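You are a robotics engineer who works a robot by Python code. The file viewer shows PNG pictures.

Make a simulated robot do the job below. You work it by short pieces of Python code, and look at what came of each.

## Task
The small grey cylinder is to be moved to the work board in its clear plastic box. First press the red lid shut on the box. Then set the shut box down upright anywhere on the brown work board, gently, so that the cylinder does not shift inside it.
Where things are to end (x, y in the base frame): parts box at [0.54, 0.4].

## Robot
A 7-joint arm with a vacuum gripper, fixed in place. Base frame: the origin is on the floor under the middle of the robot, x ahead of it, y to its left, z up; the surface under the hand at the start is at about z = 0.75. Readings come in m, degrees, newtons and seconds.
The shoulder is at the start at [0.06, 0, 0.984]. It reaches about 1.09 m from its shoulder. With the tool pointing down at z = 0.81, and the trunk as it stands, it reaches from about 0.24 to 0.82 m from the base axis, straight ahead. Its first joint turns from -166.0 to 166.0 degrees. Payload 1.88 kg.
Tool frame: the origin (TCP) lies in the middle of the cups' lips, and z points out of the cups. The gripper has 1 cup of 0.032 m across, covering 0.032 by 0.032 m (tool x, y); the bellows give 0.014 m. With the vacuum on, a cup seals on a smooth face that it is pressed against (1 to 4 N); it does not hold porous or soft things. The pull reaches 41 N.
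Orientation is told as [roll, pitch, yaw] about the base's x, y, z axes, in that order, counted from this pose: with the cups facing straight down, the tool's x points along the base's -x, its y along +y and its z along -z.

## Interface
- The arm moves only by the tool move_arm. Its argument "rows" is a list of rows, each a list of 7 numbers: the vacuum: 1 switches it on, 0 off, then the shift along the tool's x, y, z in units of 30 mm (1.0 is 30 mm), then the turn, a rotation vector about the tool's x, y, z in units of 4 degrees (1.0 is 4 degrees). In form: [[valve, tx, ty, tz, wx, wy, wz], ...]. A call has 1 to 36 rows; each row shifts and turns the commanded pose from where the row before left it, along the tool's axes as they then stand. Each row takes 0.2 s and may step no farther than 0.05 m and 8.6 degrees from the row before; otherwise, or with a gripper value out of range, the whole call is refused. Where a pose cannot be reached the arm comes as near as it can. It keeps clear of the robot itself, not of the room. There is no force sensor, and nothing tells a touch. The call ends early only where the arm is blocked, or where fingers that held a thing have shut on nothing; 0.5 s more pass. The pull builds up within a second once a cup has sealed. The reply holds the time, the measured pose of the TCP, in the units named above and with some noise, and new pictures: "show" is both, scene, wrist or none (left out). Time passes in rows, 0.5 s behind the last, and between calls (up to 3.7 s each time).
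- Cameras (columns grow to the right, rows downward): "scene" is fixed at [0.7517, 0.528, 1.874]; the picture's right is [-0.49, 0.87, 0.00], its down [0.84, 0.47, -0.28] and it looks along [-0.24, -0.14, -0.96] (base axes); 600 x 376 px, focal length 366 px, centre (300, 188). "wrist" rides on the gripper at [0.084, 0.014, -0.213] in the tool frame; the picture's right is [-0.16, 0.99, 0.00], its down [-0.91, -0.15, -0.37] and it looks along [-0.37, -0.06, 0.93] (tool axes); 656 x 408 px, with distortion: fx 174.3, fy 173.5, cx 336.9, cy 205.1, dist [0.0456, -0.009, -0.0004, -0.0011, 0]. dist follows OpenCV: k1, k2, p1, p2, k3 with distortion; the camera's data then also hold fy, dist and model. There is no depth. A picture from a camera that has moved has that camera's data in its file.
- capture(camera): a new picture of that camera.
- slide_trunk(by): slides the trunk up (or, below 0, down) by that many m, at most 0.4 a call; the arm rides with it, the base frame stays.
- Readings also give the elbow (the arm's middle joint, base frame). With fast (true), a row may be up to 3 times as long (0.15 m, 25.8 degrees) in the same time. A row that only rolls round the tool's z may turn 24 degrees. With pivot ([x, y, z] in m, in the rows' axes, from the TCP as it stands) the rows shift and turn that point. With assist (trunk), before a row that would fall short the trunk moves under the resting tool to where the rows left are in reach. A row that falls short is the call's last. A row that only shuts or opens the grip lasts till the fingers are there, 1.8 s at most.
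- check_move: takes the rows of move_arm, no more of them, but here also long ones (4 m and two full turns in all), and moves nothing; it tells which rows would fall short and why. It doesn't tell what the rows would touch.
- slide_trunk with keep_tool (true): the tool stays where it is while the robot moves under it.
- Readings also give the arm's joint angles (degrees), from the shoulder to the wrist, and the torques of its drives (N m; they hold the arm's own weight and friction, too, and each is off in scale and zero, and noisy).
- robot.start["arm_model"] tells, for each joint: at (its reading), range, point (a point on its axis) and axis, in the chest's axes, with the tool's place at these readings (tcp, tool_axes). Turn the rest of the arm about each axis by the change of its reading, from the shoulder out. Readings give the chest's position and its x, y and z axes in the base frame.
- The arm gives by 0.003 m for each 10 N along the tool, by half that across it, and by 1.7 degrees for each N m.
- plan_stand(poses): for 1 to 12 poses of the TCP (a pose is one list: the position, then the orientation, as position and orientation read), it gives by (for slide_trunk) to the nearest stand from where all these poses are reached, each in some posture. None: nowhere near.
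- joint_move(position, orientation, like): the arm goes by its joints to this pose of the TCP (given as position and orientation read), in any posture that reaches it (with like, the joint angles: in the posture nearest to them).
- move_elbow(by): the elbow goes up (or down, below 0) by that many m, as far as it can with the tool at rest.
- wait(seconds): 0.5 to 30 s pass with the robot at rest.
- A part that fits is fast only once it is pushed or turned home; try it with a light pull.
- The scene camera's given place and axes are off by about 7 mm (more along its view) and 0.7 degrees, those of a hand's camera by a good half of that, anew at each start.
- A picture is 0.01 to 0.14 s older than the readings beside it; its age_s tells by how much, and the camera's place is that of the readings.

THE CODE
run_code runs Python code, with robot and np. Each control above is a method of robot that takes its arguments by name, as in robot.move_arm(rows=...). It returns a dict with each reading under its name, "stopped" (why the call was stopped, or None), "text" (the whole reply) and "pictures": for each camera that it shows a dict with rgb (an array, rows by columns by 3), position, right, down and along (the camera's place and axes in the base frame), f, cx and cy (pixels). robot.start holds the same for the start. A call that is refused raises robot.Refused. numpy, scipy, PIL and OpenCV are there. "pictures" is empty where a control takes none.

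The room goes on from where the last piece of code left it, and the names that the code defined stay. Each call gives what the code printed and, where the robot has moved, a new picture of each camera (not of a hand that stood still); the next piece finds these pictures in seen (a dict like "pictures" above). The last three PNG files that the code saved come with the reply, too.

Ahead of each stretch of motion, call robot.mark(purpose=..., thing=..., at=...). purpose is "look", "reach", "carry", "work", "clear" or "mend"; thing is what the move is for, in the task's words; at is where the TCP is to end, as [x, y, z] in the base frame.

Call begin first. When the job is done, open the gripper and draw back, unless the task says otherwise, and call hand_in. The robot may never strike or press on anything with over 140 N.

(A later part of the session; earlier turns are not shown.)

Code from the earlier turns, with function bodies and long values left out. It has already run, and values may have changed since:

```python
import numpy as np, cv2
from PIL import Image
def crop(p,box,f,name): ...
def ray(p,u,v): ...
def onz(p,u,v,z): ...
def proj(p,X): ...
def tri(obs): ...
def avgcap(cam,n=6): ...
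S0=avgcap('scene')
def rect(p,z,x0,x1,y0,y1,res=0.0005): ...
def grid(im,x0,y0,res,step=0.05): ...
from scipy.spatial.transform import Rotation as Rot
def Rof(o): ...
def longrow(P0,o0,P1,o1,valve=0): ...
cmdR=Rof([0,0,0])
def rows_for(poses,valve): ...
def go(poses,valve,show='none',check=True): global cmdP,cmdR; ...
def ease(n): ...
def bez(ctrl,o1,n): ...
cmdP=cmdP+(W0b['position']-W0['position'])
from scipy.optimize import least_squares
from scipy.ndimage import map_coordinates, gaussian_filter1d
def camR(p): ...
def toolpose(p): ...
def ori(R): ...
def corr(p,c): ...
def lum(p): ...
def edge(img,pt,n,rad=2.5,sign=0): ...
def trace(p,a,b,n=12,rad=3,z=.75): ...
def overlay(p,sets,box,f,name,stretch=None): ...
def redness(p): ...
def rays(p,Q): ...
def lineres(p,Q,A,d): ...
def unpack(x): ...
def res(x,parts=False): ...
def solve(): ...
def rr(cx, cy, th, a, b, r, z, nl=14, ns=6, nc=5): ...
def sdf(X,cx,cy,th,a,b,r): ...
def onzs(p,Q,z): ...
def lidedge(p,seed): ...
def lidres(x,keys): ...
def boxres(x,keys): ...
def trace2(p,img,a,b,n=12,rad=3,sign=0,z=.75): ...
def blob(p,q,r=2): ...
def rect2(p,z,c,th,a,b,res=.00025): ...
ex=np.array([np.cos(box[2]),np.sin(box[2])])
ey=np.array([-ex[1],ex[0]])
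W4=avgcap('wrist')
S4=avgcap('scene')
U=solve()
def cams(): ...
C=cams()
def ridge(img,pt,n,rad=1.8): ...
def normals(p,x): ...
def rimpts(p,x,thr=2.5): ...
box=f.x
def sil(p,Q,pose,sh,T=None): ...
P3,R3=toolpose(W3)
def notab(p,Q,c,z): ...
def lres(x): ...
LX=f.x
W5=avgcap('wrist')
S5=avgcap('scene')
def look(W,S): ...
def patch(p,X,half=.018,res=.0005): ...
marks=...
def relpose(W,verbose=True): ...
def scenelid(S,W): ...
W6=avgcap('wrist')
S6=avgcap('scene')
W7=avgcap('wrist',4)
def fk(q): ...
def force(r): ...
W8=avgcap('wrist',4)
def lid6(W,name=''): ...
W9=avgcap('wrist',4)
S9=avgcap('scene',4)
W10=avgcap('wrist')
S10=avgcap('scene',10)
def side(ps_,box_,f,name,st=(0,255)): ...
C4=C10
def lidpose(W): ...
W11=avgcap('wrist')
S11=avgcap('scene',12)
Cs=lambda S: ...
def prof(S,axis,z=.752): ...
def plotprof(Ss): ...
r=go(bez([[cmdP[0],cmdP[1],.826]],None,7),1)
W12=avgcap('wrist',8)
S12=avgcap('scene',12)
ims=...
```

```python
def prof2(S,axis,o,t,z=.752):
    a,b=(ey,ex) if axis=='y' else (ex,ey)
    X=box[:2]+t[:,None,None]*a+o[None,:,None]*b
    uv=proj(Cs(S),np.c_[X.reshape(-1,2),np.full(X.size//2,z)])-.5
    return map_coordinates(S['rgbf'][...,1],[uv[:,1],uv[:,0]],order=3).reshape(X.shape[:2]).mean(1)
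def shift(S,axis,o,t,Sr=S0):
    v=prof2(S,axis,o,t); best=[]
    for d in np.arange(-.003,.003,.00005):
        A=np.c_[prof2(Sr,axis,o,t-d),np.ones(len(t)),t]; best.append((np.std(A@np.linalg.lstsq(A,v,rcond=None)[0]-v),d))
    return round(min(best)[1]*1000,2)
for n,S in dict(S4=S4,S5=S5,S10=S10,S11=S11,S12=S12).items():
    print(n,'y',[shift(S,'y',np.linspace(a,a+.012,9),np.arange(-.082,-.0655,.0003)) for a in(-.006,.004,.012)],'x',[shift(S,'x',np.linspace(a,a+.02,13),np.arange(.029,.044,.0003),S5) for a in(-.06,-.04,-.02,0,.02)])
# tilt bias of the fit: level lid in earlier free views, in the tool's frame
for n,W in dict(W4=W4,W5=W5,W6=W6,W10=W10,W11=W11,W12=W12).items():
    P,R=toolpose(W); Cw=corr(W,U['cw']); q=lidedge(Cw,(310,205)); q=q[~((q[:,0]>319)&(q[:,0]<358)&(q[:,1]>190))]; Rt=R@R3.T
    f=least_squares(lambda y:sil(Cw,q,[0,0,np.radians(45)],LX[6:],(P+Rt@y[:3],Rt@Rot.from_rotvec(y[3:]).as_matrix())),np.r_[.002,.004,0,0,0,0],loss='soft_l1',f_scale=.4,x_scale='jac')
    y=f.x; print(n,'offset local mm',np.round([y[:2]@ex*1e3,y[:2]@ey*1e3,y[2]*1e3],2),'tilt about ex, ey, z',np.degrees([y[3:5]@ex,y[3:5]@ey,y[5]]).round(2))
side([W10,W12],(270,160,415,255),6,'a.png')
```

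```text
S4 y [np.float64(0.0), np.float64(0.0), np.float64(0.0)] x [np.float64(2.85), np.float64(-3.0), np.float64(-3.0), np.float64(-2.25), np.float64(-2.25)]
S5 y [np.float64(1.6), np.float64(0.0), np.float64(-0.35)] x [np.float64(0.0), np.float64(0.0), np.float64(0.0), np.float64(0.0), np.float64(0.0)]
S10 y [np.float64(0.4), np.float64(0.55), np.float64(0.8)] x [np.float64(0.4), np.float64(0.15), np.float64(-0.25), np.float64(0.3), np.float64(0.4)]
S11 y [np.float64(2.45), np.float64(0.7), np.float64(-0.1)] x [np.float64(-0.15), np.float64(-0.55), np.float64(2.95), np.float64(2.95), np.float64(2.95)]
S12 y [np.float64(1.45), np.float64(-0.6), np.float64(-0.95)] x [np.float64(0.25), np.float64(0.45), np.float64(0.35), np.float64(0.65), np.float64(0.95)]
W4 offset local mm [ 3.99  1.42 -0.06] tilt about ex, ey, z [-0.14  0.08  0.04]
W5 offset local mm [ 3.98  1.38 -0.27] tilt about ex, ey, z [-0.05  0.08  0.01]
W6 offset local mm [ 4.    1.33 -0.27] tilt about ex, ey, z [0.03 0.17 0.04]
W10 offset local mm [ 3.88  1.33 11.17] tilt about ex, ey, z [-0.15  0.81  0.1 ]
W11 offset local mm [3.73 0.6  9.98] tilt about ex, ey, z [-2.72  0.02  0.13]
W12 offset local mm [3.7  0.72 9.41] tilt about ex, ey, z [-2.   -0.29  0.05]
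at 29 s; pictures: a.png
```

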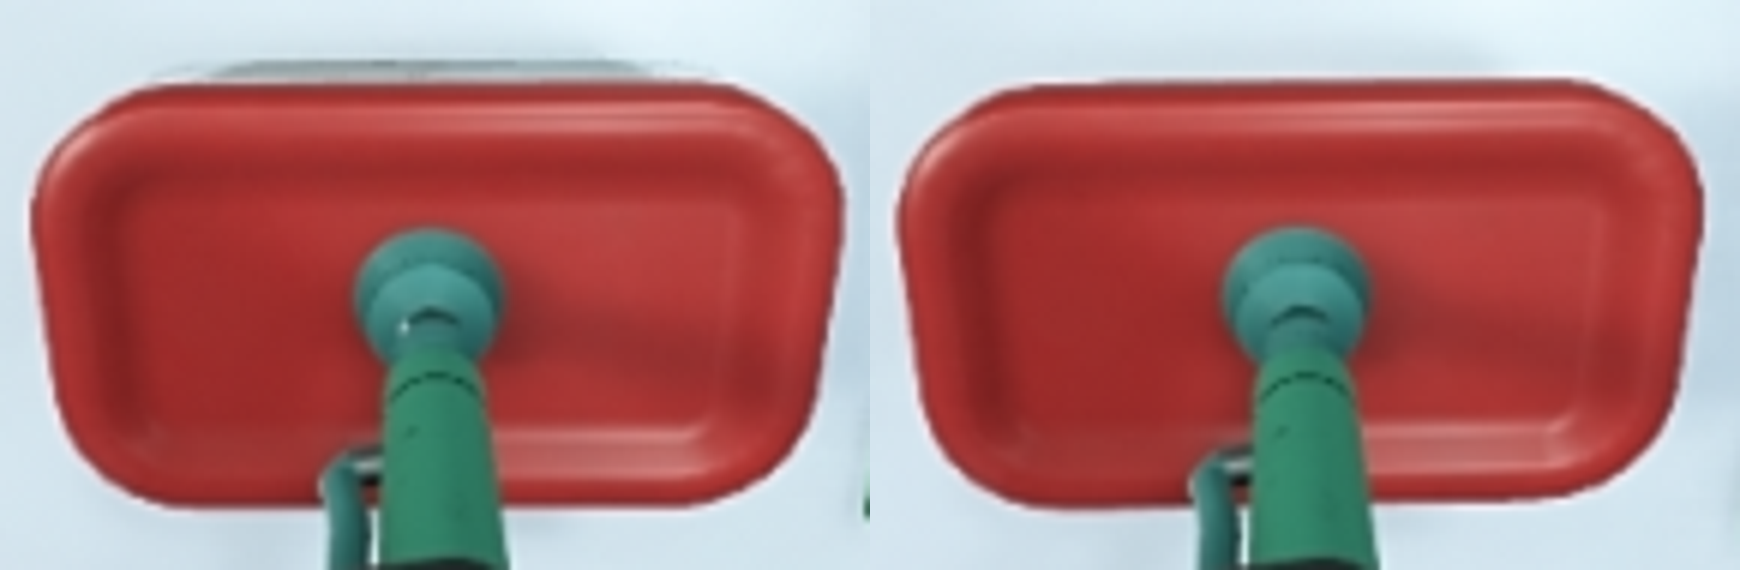

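```python
aim=np.array([0.2550,0.5669])+.0005*ex-.0006*ey
def lidpose(W):
    P,R=toolpose(W); Cw=corr(W,U['cw']); q=lidedge(Cw,(310,205)); q=q[~((q[:,0]>319)&(q[:,0]<358)&(q[:,1]>190))]
    obs=[]
    for X in marks:
        try: cc,M=cv2.findTransformECC(patch(C4,X),patch(Cw,X),np.eye(2,3,dtype=np.float32),cv2.MOTION_TRANSLATION,(3,100,1e-6),None,5)
        except cv2.error: continue
        if cc>.7: obs.append((X,proj(Cw,X+np.array([M[1,2],M[0,2],0])*.0005)[0]))
    g_=least_squares(lambda c:np.r_[np.concatenate([proj(corr(Cw,c),X)[0]-q_ for X,q_ in obs])/.12,c[:3]/.002,c[3:]/.002],np.zeros(6),loss='soft_l1')
    Cn=corr(Cw,g_.x); Pn=Cn['position']+camR(Cn)@camR(Cw).T@(P-Cw['position'])
    f=least_squares(lambda y:sil(Cn,q,[0,0,np.radians(45)],LX[6:],(Pn+y[:3],Rot.from_rotvec(y[3:]).as_matrix())),np.r_[.002,.004,.01,0,0,0],loss='soft_l1',f_scale=.4,x_scale='jac')
    y=f.x; Lc=Pn+y[:3]; Bt=Lc+Rot.from_rotvec(y[3:]).apply([0,0,-.02]); e=Lc[:2]-aim; eb=Bt[:2]-aim
    print('tcp',Pn,'lid',Lc,'dz %.4f'%y[2],'| err local top',np.round([e@ex*1e3,e@ey*1e3],2),'bottom',np.round([eb@ex*1e3,eb@ey*1e3],2),'| tilt ex,ey,z',np.degrees([y[3:5]@ex,y[3:5]@ey,y[5]]).round(2)); return e
for W in (W6,W7,W9,W11,W12): e=lidpose(W)
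Rlevel=cmdR.copy()
Rt_=Rot.from_rotvec(np.r_[1.7*ex+.2*ey,.15],degrees=True).as_matrix()@cmdR
c_=cmdP[:2]-e-.0003*ex+.0003*ey
robot.mark(purpose='mend',thing='red lid',at=[0.253,0.563,0.813])
r=go(bez([[c_[0],c_[1],.8245]],list(ori(Rt_)),4),1); force(r)
W13=avgcap('wrist',8); S13=avgcap('scene',8)
e=lidpose(W13)
```

```text
tcp [0.2532 0.5634 0.8255] lid [0.2551 0.5671 0.8252] dz -0.0003 | err local top [-0.25  0.67] bottom [-0.36  0.67] | tilt ex,ey,z [-0.01  0.32 -0.18]
tcp [0.254  0.5644 0.8212] lid [0.2558 0.5681 0.8224] dz 0.0012 | err local top [0.89 0.85] bottom [0.9  0.87] | tilt ex,ey,z [ 0.04 -0.01 -0.14]
tcp [0.2544 0.5652 0.8081] lid [0.2558 0.5686 0.822 ] dz 0.0139 | err local top [1.26 1.22] bottom [1.3  1.14] | tilt ex,ey,z [-0.23 -0.12 -0.35]
tcp [0.2524 0.5642 0.8172] lid [0.2545 0.5672 0.8272] dz 0.0100 | err local top [-0.58  1.16] bottom [-0.52  0.03] | tilt ex,ey,z [-3.24 -0.18 -0.27]
tcp [0.2523 0.5622 0.8266] lid [0.2545 0.5653 0.836 ] dz 0.0094 | err local top [-2.02 -0.2 ] bottom [-1.87 -0.87] | tilt ex,ey,z [-1.92 -0.41 -0.31]
cmd [0.2542 0.5656 0.8245] stopped None
time: 29.8
position: [0.2531, 0.5643, 0.8247]
orientation: [1.7, 0.0, 54.1]
joint angles: [-70.3, 31.2, 18.2, 81.6, -12.9, 56.6, -0.3]
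joint torques: [0.21, 1.38, 2.7, 4.27, -0.27, 0.08, 0.03]
elbow: [0.1549, 0.2617, 1.3524]
joints allow a turn about the tool's z of: [170.0, -170.0]
trunk travel left (down, up): [-0.527, 0.063]
chest position: [-0.001, -0.0005, 1.0836]
chest axes: [[1.0, 0.0, 0.0006], [0.0, 1.0, -0.0002], [-0.0006, 0.0002, 1.0]]
force on tool [-0.1  0.6 -0.5] moment [ 0.2   0.16 -0.01] fk [0.2518 0.5634 0.8263]
tcp [0.2539 0.5638 0.8253] lid [0.2562 0.5668 0.8339] dz 0.0086 | err local top [ 0.24 -0.31] bottom [ 0.26 -0.44] | tilt ex,ey,z [-0.35 -0.07 -0.27]
at 30 s; pictures: scene, wrist
```

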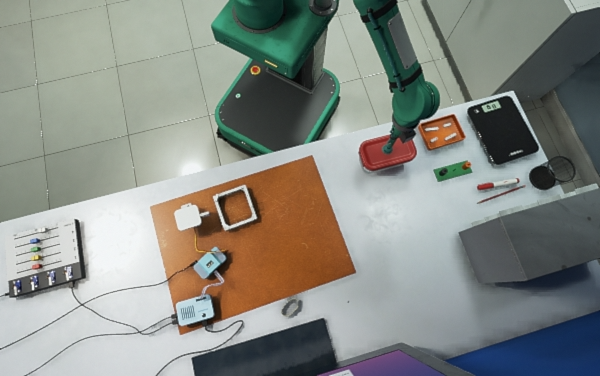

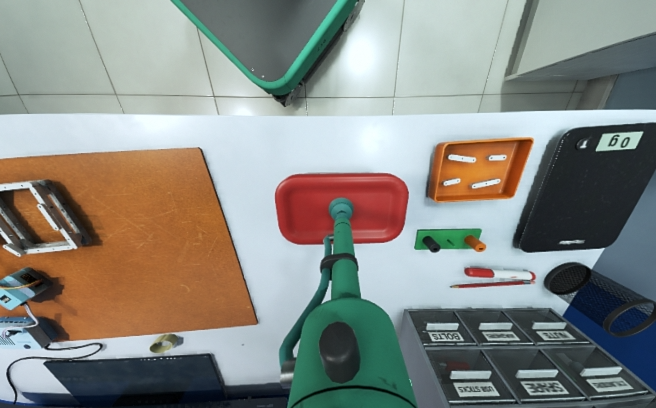

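```python
c_=cmdP[:2]-.0004*ex+.0005*ey
r=go(bez([[c_[0],c_[1],.824],[c_[0],c_[1],.8225],[c_[0],c_[1],.8185]],None,5),1); force(r)
W14=avgcap('wrist',8); S14=avgcap('scene',8)
e=lidpose(W14)
side([S12,S13,S14,S6],(354,146,384,180),13,'c.png',(40,220))
```

```text
cmd [0.2535 0.5657 0.8185] stopped None
time: 31.0
position: [0.2526, 0.5661, 0.8202]
orientation: [1.2, -0.1, 54.0]
joint angles: [-70.6, 31.8, 18.3, 81.2, -13.6, 56.4, 0.7]
joint torques: [0.91, 3.99, 4.44, 5.73, -0.43, 0.02, 0.04]
elbow: [0.1524, 0.2671, 1.3499]
joints allow a turn about the tool's z of: [170.0, -170.0]
trunk travel left (down, up): [-0.527, 0.063]
chest position: [-0.0012, -0.0005, 1.0837]
chest axes: [[1.0, 0.0, 0.0007], [0.0, 1.0, -0.0002], [-0.0007, 0.0002, 1.0]]
force on tool [-1.   0.9  3.7] moment [0.16 0.11 0.01] fk [0.2518 0.5644 0.8214]
tcp [0.2534 0.5653 0.8206] lid [0.2559 0.5681 0.8285] dz 0.0080 | err local top [0.98 0.87] bottom [1.09 0.02] | tilt ex,ey,z [-2.44 -0.3  -0.33]
at 31 s; pictures: scene, wrist, c.png
```

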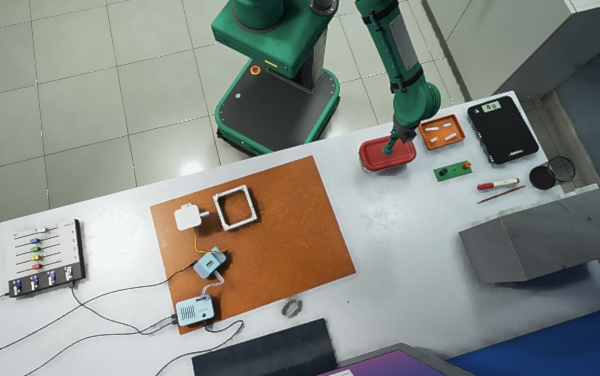

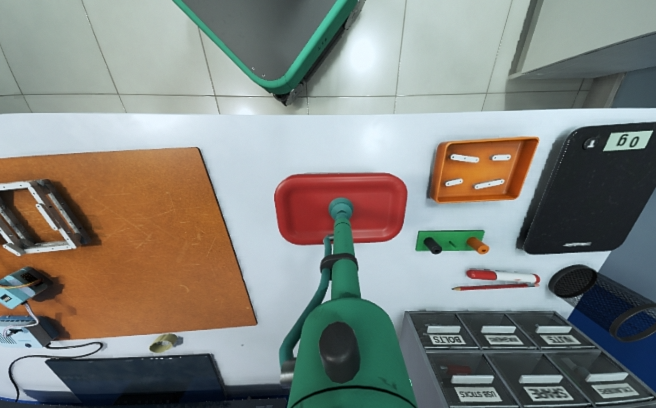

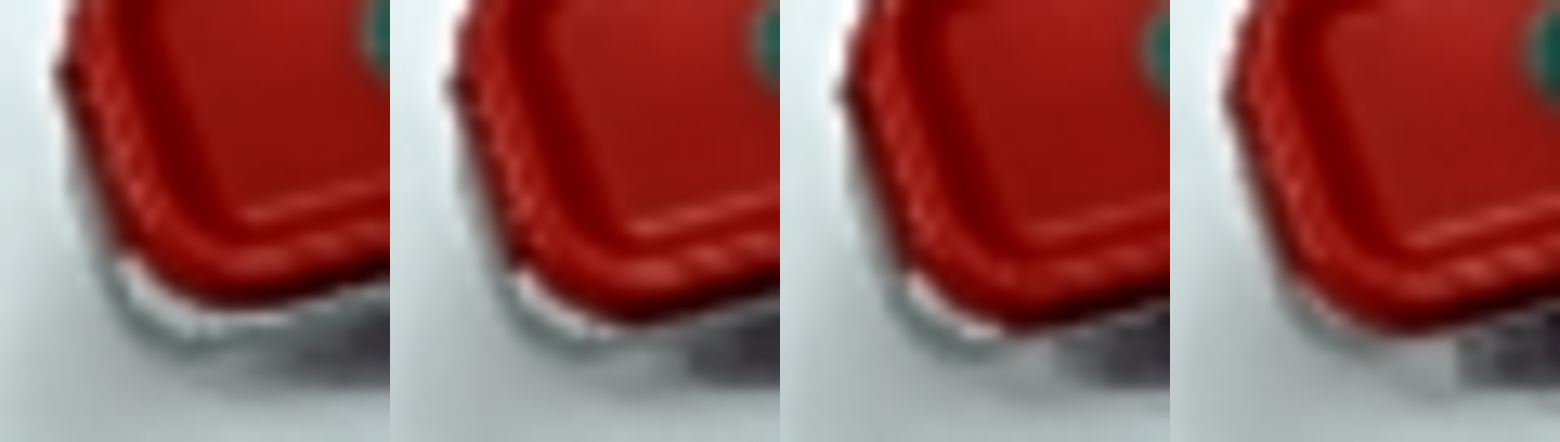

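```python
aim=aim-.00045*ex-.0009*ey
robot.mark(purpose='mend',thing='red lid',at=[0.2533,0.5633,0.815])
ps=[(np.array(p),cmdR) for p in ([.2535,.5657,.820],[.2535,.5657,.8225],[.2536,.5653,.8235],[.2538,.5645,.8235],[.2538,.5642,.823],[.2538,.5642,.822])]
r=go(ps,1); force(r)
W15=avgcap('wrist',8); S15=avgcap('scene',8)
e=lidpose(W15)
def boxshift(S): print('box y',[float(shift(S,'y',np.linspace(a,a+.012,9),np.arange(-.082,-.0655,.0003))) for a in(.004,.012)],'x',[float(shift(S,'x',np.linspace(a,a+.02,13),np.arange(.029,.044,.0003),S5)) for a in(-.06,-.04,0,.02)])
for S in (S13,S14,S15): boxshift(S)
side([S12,S13,S14,S15],(354,146,384,180),13,'c.png',(40,220))
```

```text
cmd [0.2538 0.5642 0.822 ] stopped None
time: 32.4
position: [0.2525, 0.5645, 0.8228]
orientation: [1.6, -0.1, 53.9]
joint angles: [-70.3, 31.2, 18.5, 81.6, -12.8, 56.3, -0.1]
joint torques: [0.48, 1.1, 2.56, 4.17, -0.27, 0.05, -0.02]
elbow: [0.1549, 0.2631, 1.3502]
joints allow a turn about the tool's z of: [170.0, -170.0]
trunk travel left (down, up): [-0.527, 0.063]
chest position: [-0.001, -0.0004, 1.0836]
chest axes: [[1.0, 0.0, 0.0005], [0.0, 1.0, -0.0004], [-0.0005, 0.0004, 1.0]]
force on tool [-0.3  0.6 -0.8] moment [ 0.17  0.09 -0.05] fk [0.2514 0.5627 0.8237]
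tcp [0.2533 0.5633 0.8227] lid [0.2558 0.5663 0.8303] dz 0.0075 | err local top [0.07 0.54] bottom [0.04 0.1 ] | tilt ex,ey,z [-1.27  0.08 -0.38]
box y [0.4, -0.95] x [-0.05, -0.65, 2.95, 2.95]
box y [0.55, -0.95] x [-1.1, -0.05, -3.0, -3.0]
box y [0.25, -1.25] x [0.2, -0.7, 2.95, 2.95]
at 32 s; pictures: scene, wrist, c.png
```

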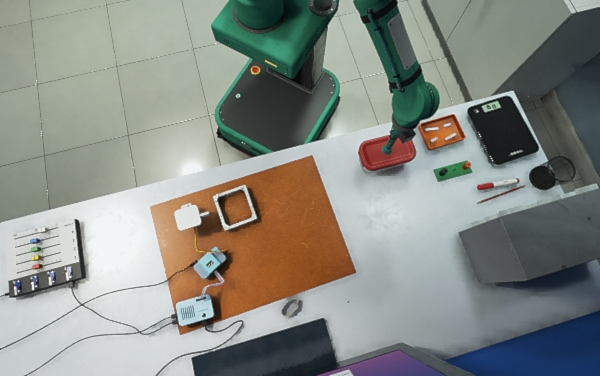

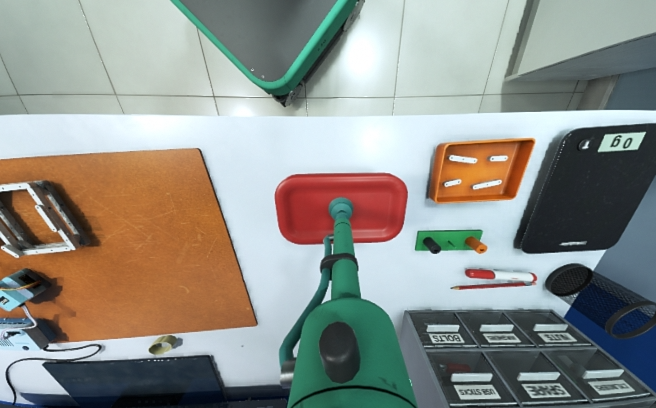

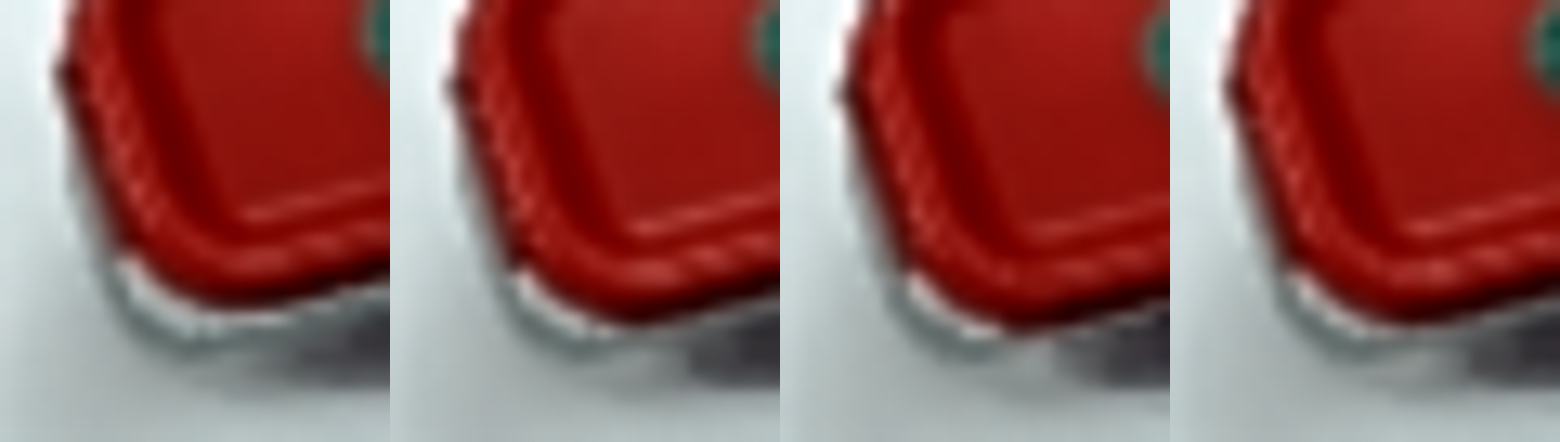

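```python
c_=cmdP[:2]-.0006*ey-.0002*ex
Rt_=Rot.from_rotvec(np.r_[1.0*ex,.25],degrees=True).as_matrix()@cmdR
def slerp(Ra,Rb,t): return Rot.from_rotvec(Rot.from_matrix(Rb@Ra.T).as_rotvec()*t).as_matrix()@Ra
ps=[(np.r_[c_,z],slerp(cmdR,Rt_,t)) for z,t in ((.822,0),(.8219,.1),(.8216,.35),(.8211,.7),(.8207,.95),(.8206,1))]
r=go(ps,1); force(r)
W16=avgcap('wrist',8); S16=avgcap('scene',8)
e=lidpose(W16); boxshift(S16)
side([S13,S15,S16,S6],(354,146,384,180),13,'c.png',(40,220))
```

```text
cmd [0.2541 0.5636 0.8206] stopped None
time: 34.0
position: [0.2526, 0.5624, 0.8199]
orientation: [2.6, -0.3, 54.5]
joint angles: [-69.8, 30.8, 18.9, 82.2, -11.3, 55.1, -1.6]
joint torques: [-0.14, 0.65, 2.67, 4.58, -0.41, 0.08, 0.05]
elbow: [0.1549, 0.2621, 1.3488]
joints allow a turn about the tool's z of: [170.0, -170.0]
trunk travel left (down, up): [-0.527, 0.063]
chest position: [-0.001, -0.0004, 1.0836]
chest axes: [[1.0, 0.0, 0.0005], [0.0, 1.0, -0.0003], [-0.0005, 0.0003, 1.0]]
force on tool [ 0.1  1.  -0.7] moment [0.2  0.33 0.  ] fk [0.2519 0.5613 0.8213]
tcp [0.2535 0.5622 0.8205] lid [0.2562 0.5651 0.8272] dz 0.0067 | err local top [-0.46 -0.57] bottom [-0.62 -0.6 ] | tilt ex,ey,z [-0.09  0.44  0.26]
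box y [0.8, -0.65] x [2.95, -0.2, 2.95, 2.95]
at 34 s; pictures: scene, wrist, c.png
```

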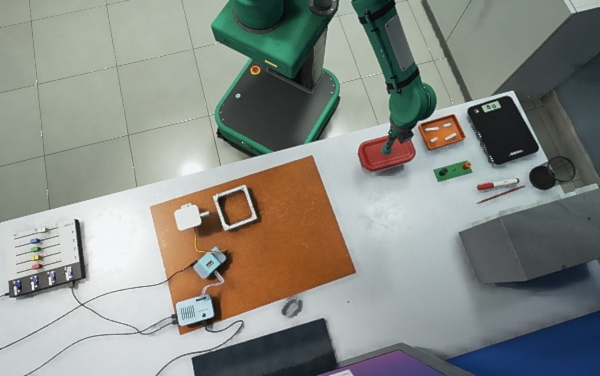

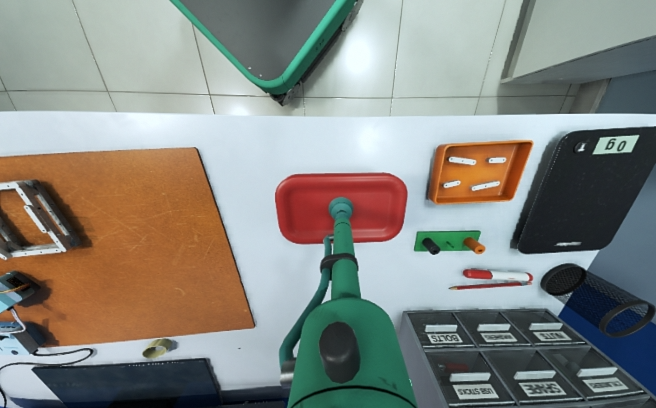

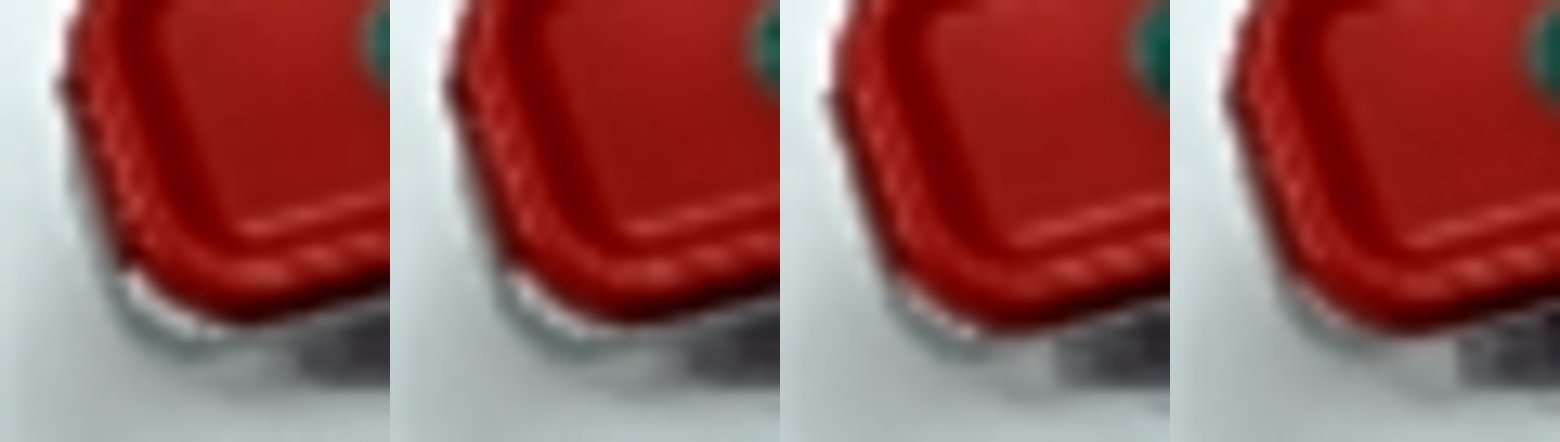

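```python
robot.mark(purpose='work',thing='red lid',at=[0.2535,0.5628,0.805])
c_=cmdP[:2]+.0001*ey
Rt_=Rot.from_rotvec(np.r_[-.1*ex-.2*ey,-.2],degrees=True).as_matrix()@cmdR
r=go(bez([[c_[0],c_[1],.8115]],list(ori(Rt_)),6),1); force(r)
W17=avgcap('wrist',8); S17=avgcap('scene',8)
e=lidpose(W17)
side([S16,S17,S9],(354,146,384,180),13,'c.png',(40,220))
```

```text
cmd [0.254  0.5637 0.8115] stopped None
time: 35.4
position: [0.25, 0.563, 0.8118]
orientation: [2.3, -0.2, 54.1]
joint angles: [-70.0, 31.4, 19.3, 82.0, -11.2, 54.2, -0.6]
joint torques: [-0.14, 1.28, 2.26, 4.24, -0.3, 0.09, 0.03]
elbow: [0.158, 0.2645, 1.3491]
joints allow a turn about the tool's z of: [170.0, -170.0]
trunk travel left (down, up): [-0.527, 0.063]
chest position: [-0.001, -0.0004, 1.0836]
chest axes: [[1.0, 0.0, 0.0005], [0.0, 1.0, -0.0004], [-0.0005, 0.0004, 1.0]]
force on tool [ 0.2  0.6 -1. ] moment [ 0.23  0.25 -0.01] fk [0.2507 0.5617 0.8128]
tcp [0.253  0.562  0.8116] lid [0.2556 0.565  0.8175] dz 0.0059 | err local top [-0.94 -0.3 ] bottom [-1.04 -0.41] | tilt ex,ey,z [-0.29  0.3  -0.19]
at 35 s; pictures: scene, wrist, c.png
```

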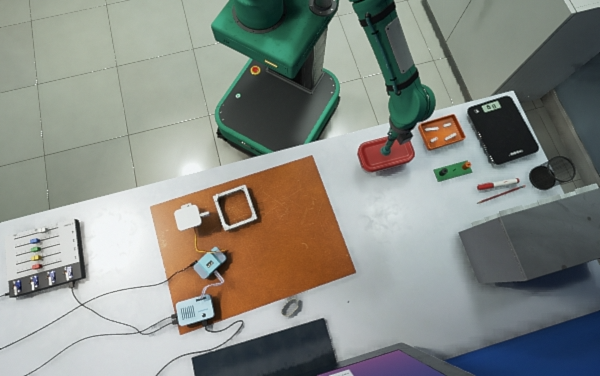

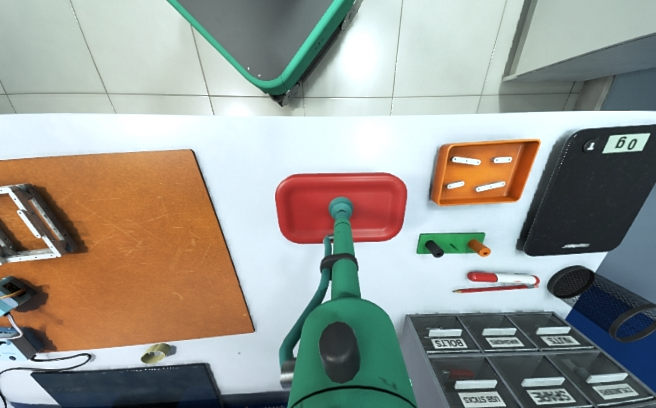

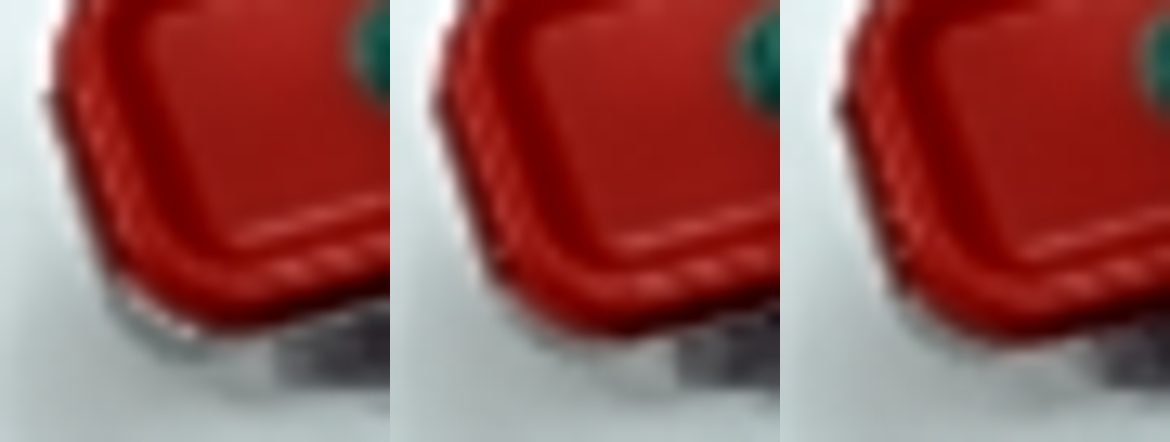

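```python
rad=np.array([.32,.95])
c_=cmdP[:2]+.0005*ex; d_=c_-rad*.0012
r=go(bez([[c_[0],c_[1],.808],[c_[0],c_[1],.803],[d_[0],d_[1],.797]],None,8),1); force(r)
W18=avgcap('wrist',6); S18=avgcap('scene',6)
e=lidpose(W18)
side([S17,S18],(350,125,425,185),10,'c.png',(20,230))
```

```text
cmd [0.254  0.5629 0.797 ] stopped None
time: 37.2
position: [0.2521, 0.5633, 0.8057]
orientation: [2.7, -0.6, 54.2]
joint angles: [-69.9, 31.8, 19.7, 81.8, -10.7, 53.1, -0.5]
joint torques: [0.39, 10.25, 8.94, 6.89, -0.48, -1.11, 0.08]
elbow: [0.1591, 0.2692, 1.3461]
joints allow a turn about the tool's z of: [170.0, -170.0]
trunk travel left (down, up): [-0.527, 0.063]
chest position: [0.0003, -0.0011, 1.0835]
chest axes: [[1.0, 0.0, 0.001], [0.0, 1.0, 0.0007], [-0.001, -0.0007, 1.0]]
force on tool [-2.1 -3.9 16.5] moment [0.25 0.2  0.04] fk [0.2531 0.5626 0.8063]
tcp [0.2537 0.5626 0.8059] lid [0.2564 0.5655 0.8125] dz 0.0067 | err local top [-0.01 -0.44] bottom [-0.07 -0.42] | tilt ex,ey,z [ 0.06  0.17 -0.17]
at 37 s; pictures: scene, wrist, c.png
```

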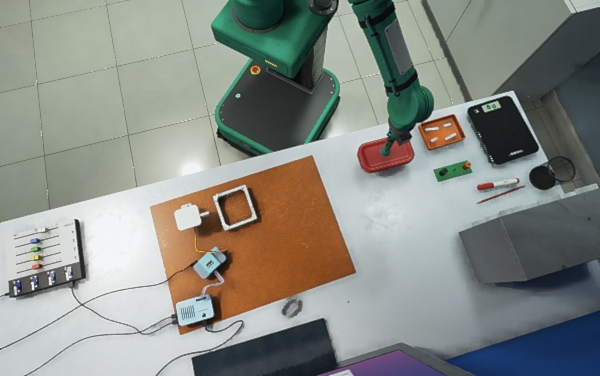

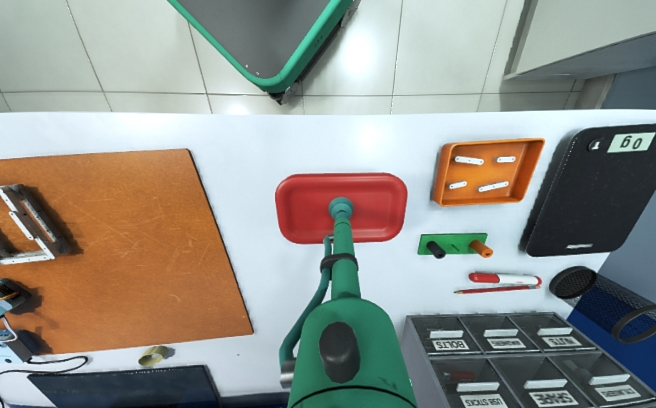

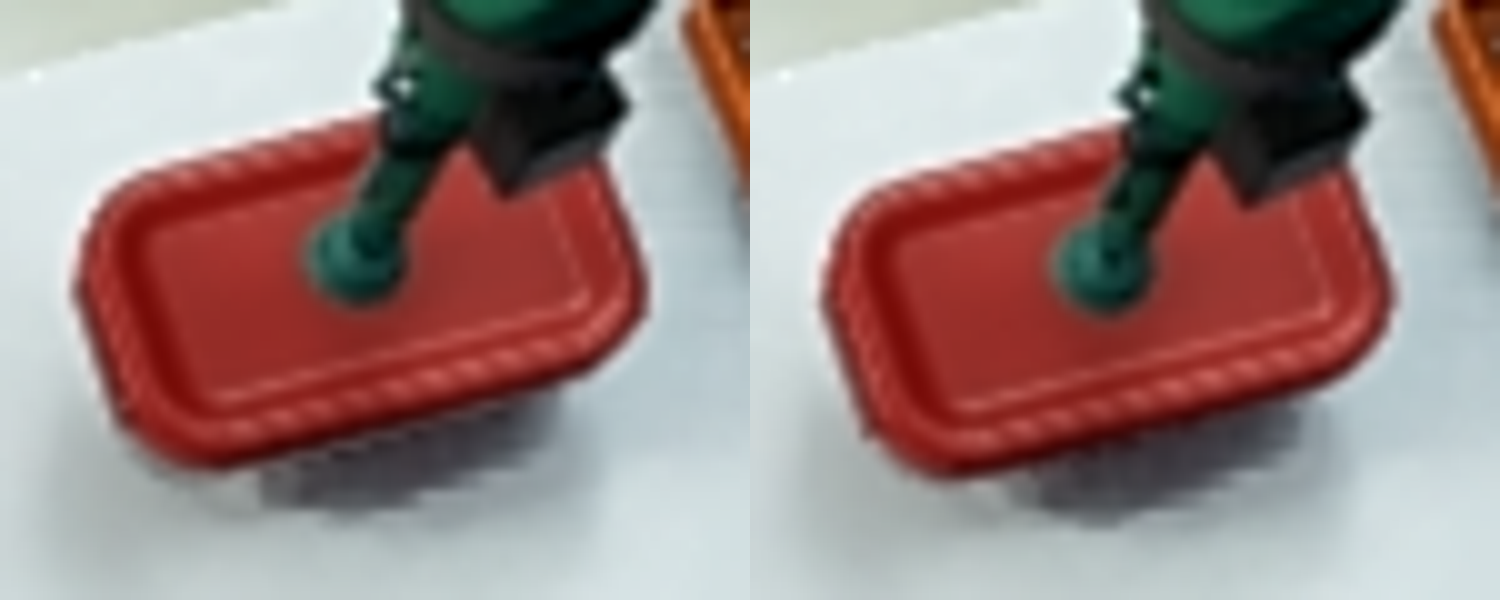

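```python
print(ori(cmdR))
freeXY=cmdP[:2]+rad*.0012-.0011*ey
d_=cmdP[:2]-rad*.0034-.0011*ey
oc=[0.0,-0.05,float(ori(cmdR)[2])]
robot.mark(purpose='work',thing='red lid',at=[0.2545,0.562,0.799])
r=go(bez([[d_[0],d_[1],.777]],oc,9),1); force(r)
W19=avgcap('wrist',6); S19=avgcap('scene',10)
e=lidpose(W19)
side([S18,S19],(350,125,425,185),10,'c.png',(20,230))
```

```text
[ 2.5641 -0.426  54.1468]
cmd [0.2537 0.5589 0.777 ] stopped None
time: 39.1
position: [0.2529, 0.5627, 0.7983]
orientation: [1.0, -0.8, 54.1]
joint angles: [-70.6, 32.7, 19.8, 81.3, -12.8, 52.7, 1.8]
joint torques: [1.17, 24.54, 20.46, 14.24, -0.65, -1.03, 0.08]
elbow: [0.155, 0.272, 1.3399]
joints allow a turn about the tool's z of: [170.0, -170.0]
trunk travel left (down, up): [-0.527, 0.063]
chest position: [-0.0014, -0.0019, 1.0835]
chest axes: [[1.0, 0.0, 0.0015], [0.0, 1.0, 0.0017], [-0.0015, -0.0017, 1.0]]
force on tool [-3.1 -3.4 40.1] moment [0.22 0.15 0.04] fk [0.2529 0.5623 0.7986]
tcp [0.2543 0.5626 0.7985] lid [0.2566 0.5655 0.8126] dz 0.0141 | err local top [ 0.09 -0.64] bottom [-0.12 -0.55] | tilt ex,ey,z [ 0.27  0.6  -0.15]
at 39 s; pictures: scene, wrist, c.png
```

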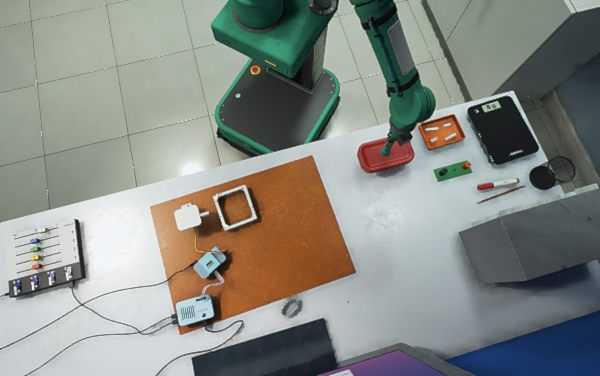

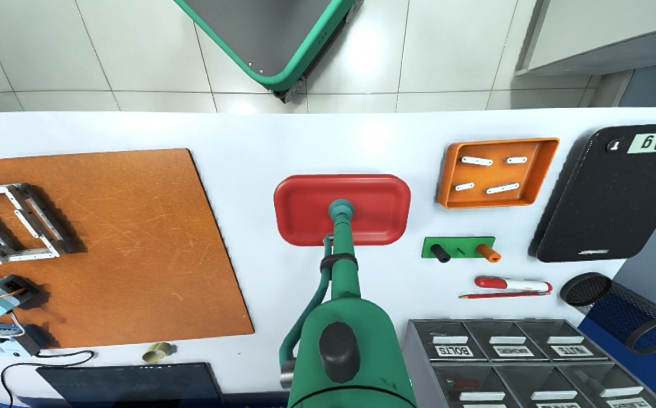

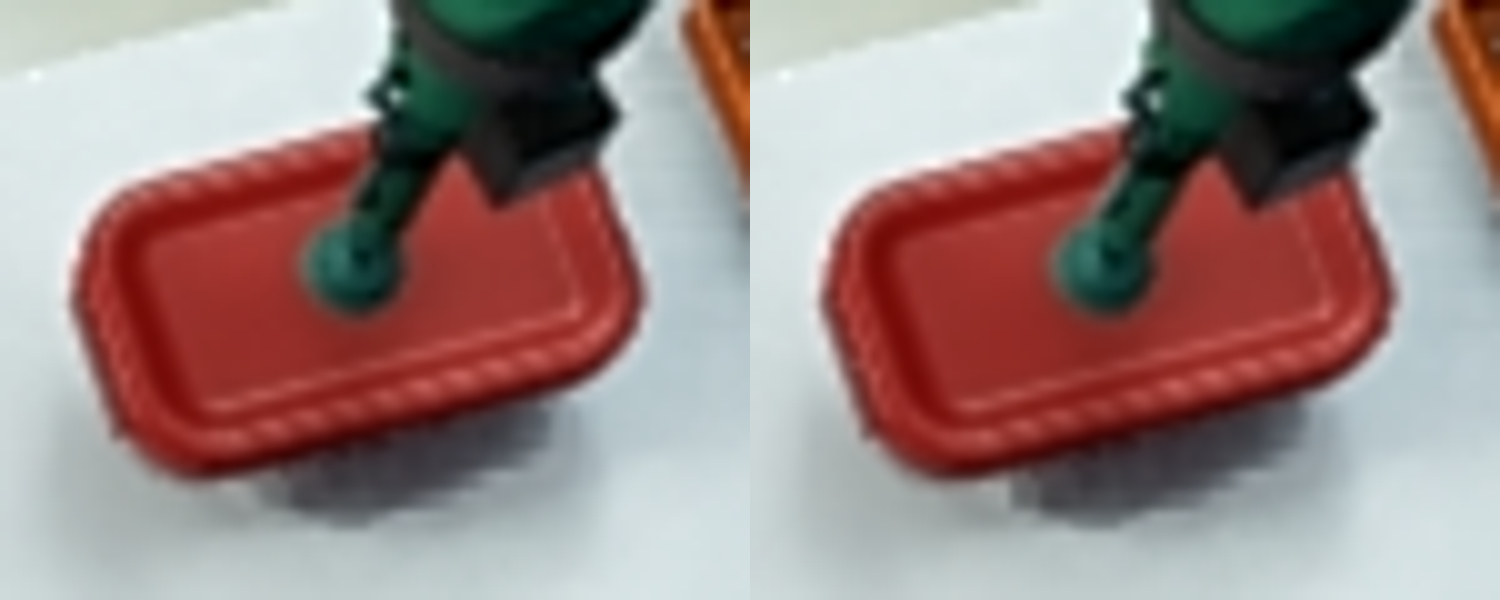

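```python
robot.mark(purpose='work',thing='red lid',at=[0.2545,0.562,0.815])
p0=cmdP.copy(); fx=np.array([.2551,.5635])
zs=[.778,.781,.786,.791,.795,.7975,.7995,.8015,.8035,.806,.8085,.811,.813,.8142,.8145]
ps=[(np.r_[p0[:2]+(fx-p0[:2])*np.clip((z-.777)/(.799-.777),0,1),z],cmdR) for z in zs]
r=go(ps,1); force(r)
W20=avgcap('wrist',6); S20=avgcap('scene',10)
e=lidpose(W20)
side([S6,S20],(350,125,425,190),11,'a.png',(20,220))
side([S6,S16,S19,S20],(354,146,384,180),13,'c.png',(40,220))
side([W19,W20],(265,145,425,255),5,'b.png',(100,255))
```

```text
cmd [0.2551 0.5635 0.8145] stopped None
time: 42.2
position: [0.2526, 0.5618, 0.8164]
orientation: [0.2, -0.1, 54.0]
joint angles: [-70.9, 31.8, 18.9, 81.1, -14.7, 56.1, 1.8]
joint torques: [0.19, 0.66, 2.41, 4.38, -0.24, 0.02, 0.05]
elbow: [0.1522, 0.269, 1.3478]
joints allow a turn about the tool's z of: [170.0, -170.0]
trunk travel left (down, up): [-0.527, 0.063]
chest position: [-0.0006, 0.0004, 1.0829]
chest axes: [[1.0, 0.0, 0.0006], [0.0, 1.0, -0.0004], [-0.0006, 0.0004, 1.0]]
force on tool [-0.   0.6 -0.7] moment [0.14 0.19 0.01] fk [0.2532 0.5625 0.8159]
tcp [0.2544 0.5624 0.8157] lid [0.2566 0.5656 0.8274] dz 0.0117 | err local top [ 0.13 -0.53] bottom [-0.1  -0.88] | tilt ex,ey,z [-1.    0.66 -0.3 ]
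at 42 s; pictures: scene, wrist, a.png, c.png, b.png
```

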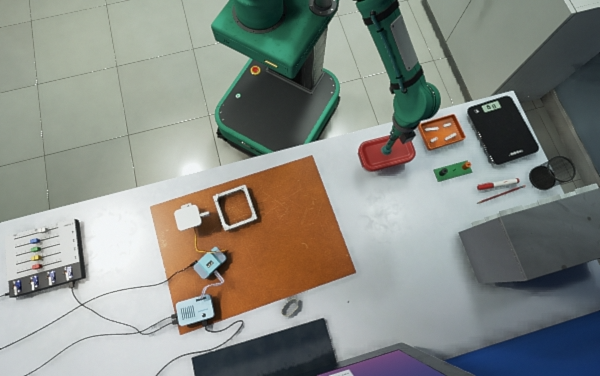

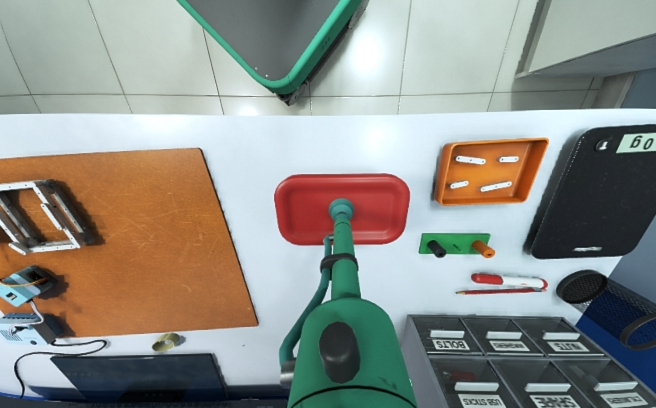

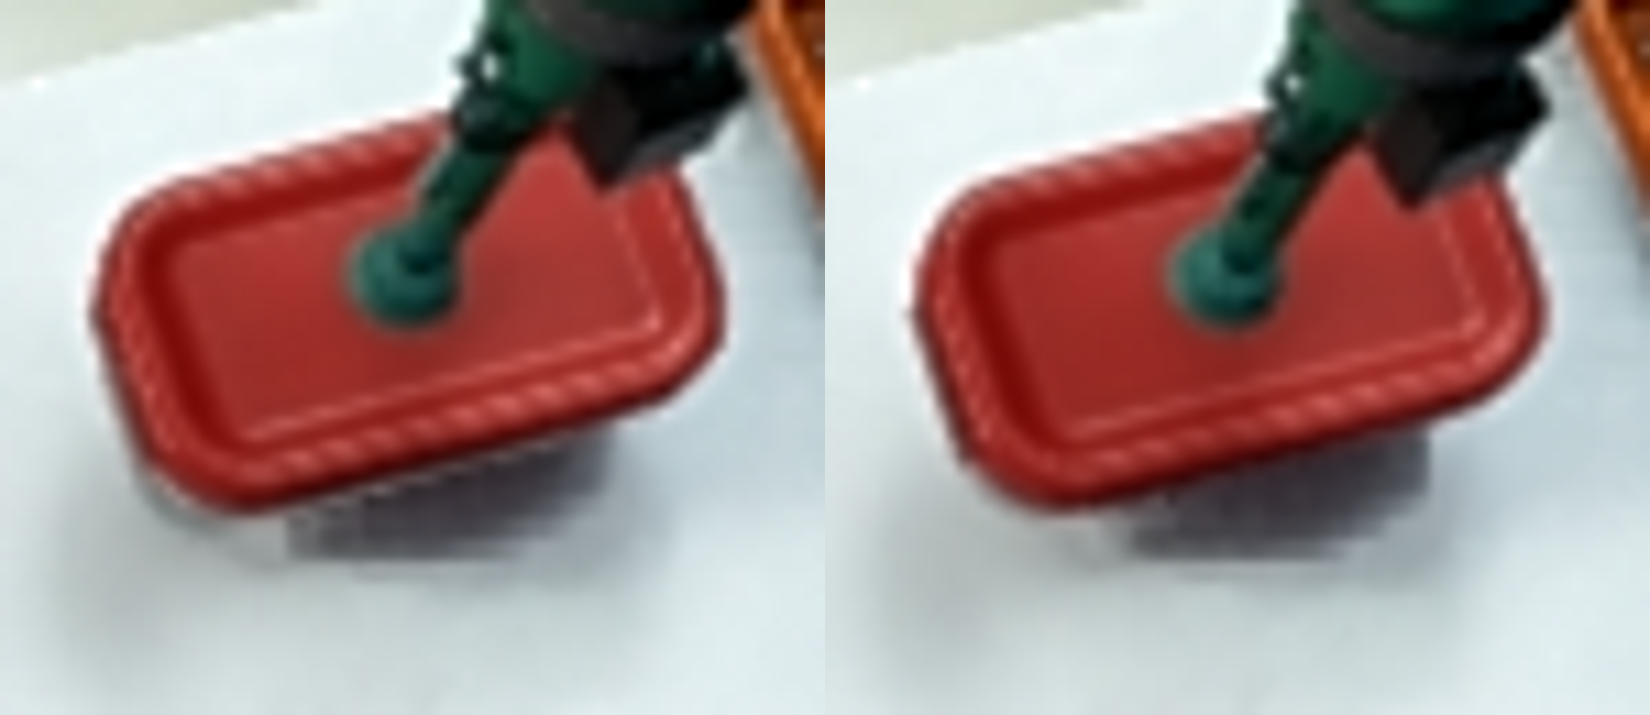

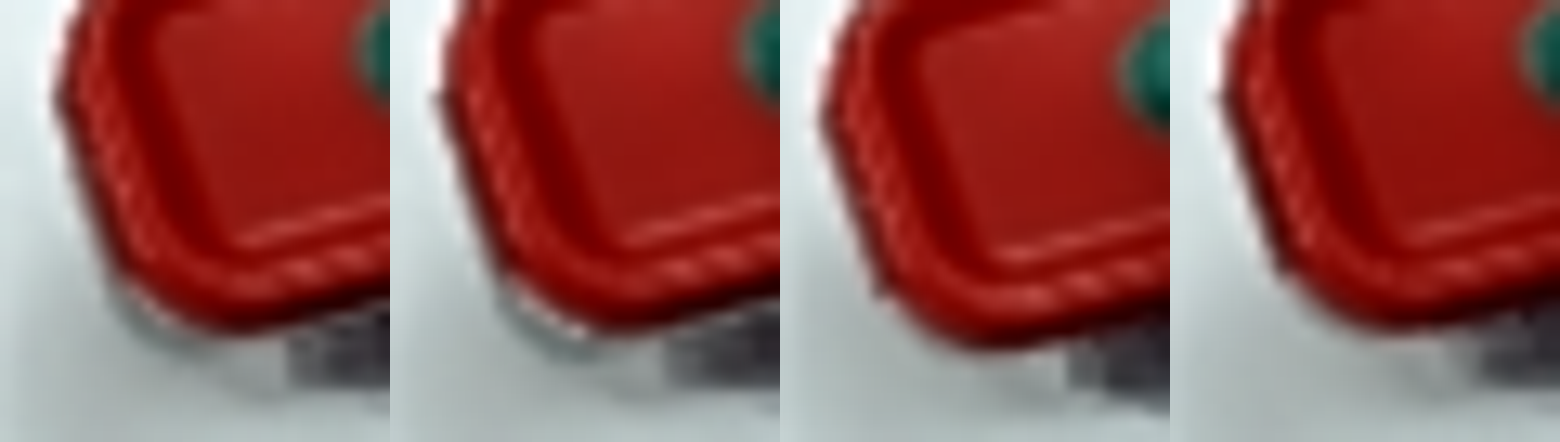

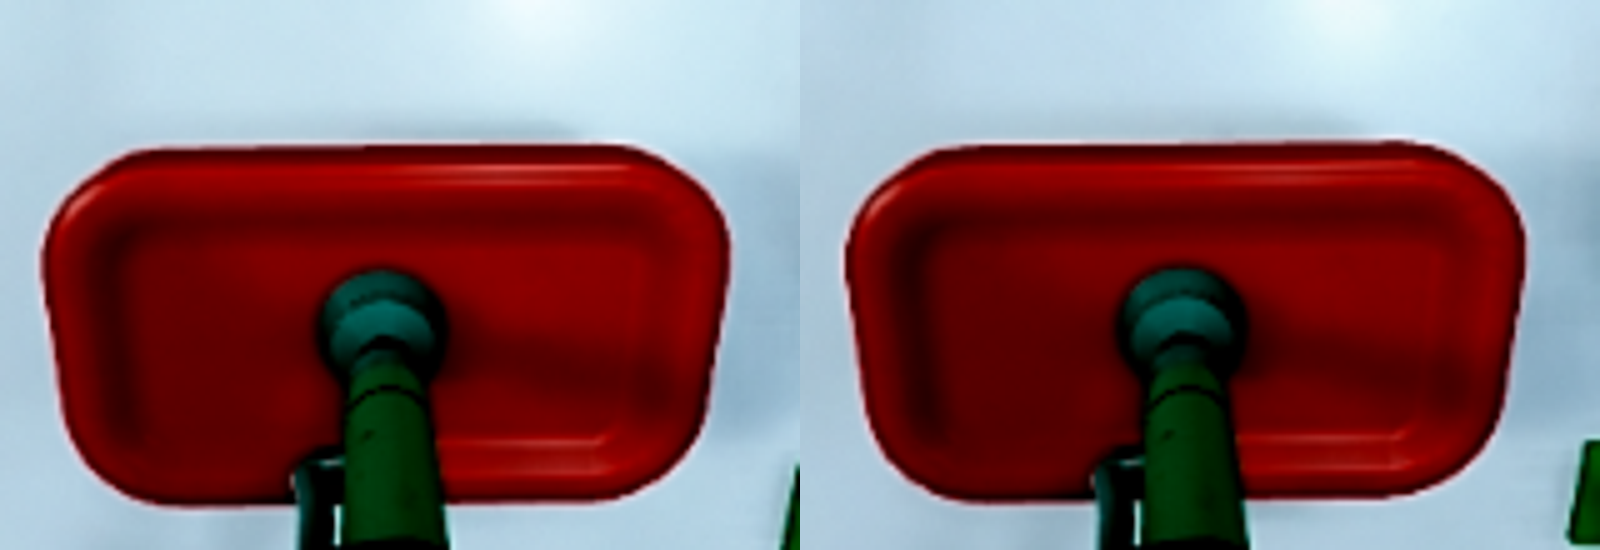

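```python
dest=[.54,.40,box[2],.0488,.0848,.03]
overlay(S20,[proj(Cs(S20),rr(*dest,.754)),proj(Cs(S20),rr(*dest,.817))],(190,130,440,300),5,'a.png')
overlay(W4,[proj(C['W4'],rr(*dest,.754)),proj(C['W4'],rr(*dest,.817))],(0,60,300,300),4,'b.png')
```

```text
at 42 s; pictures: a.png, b.png
```

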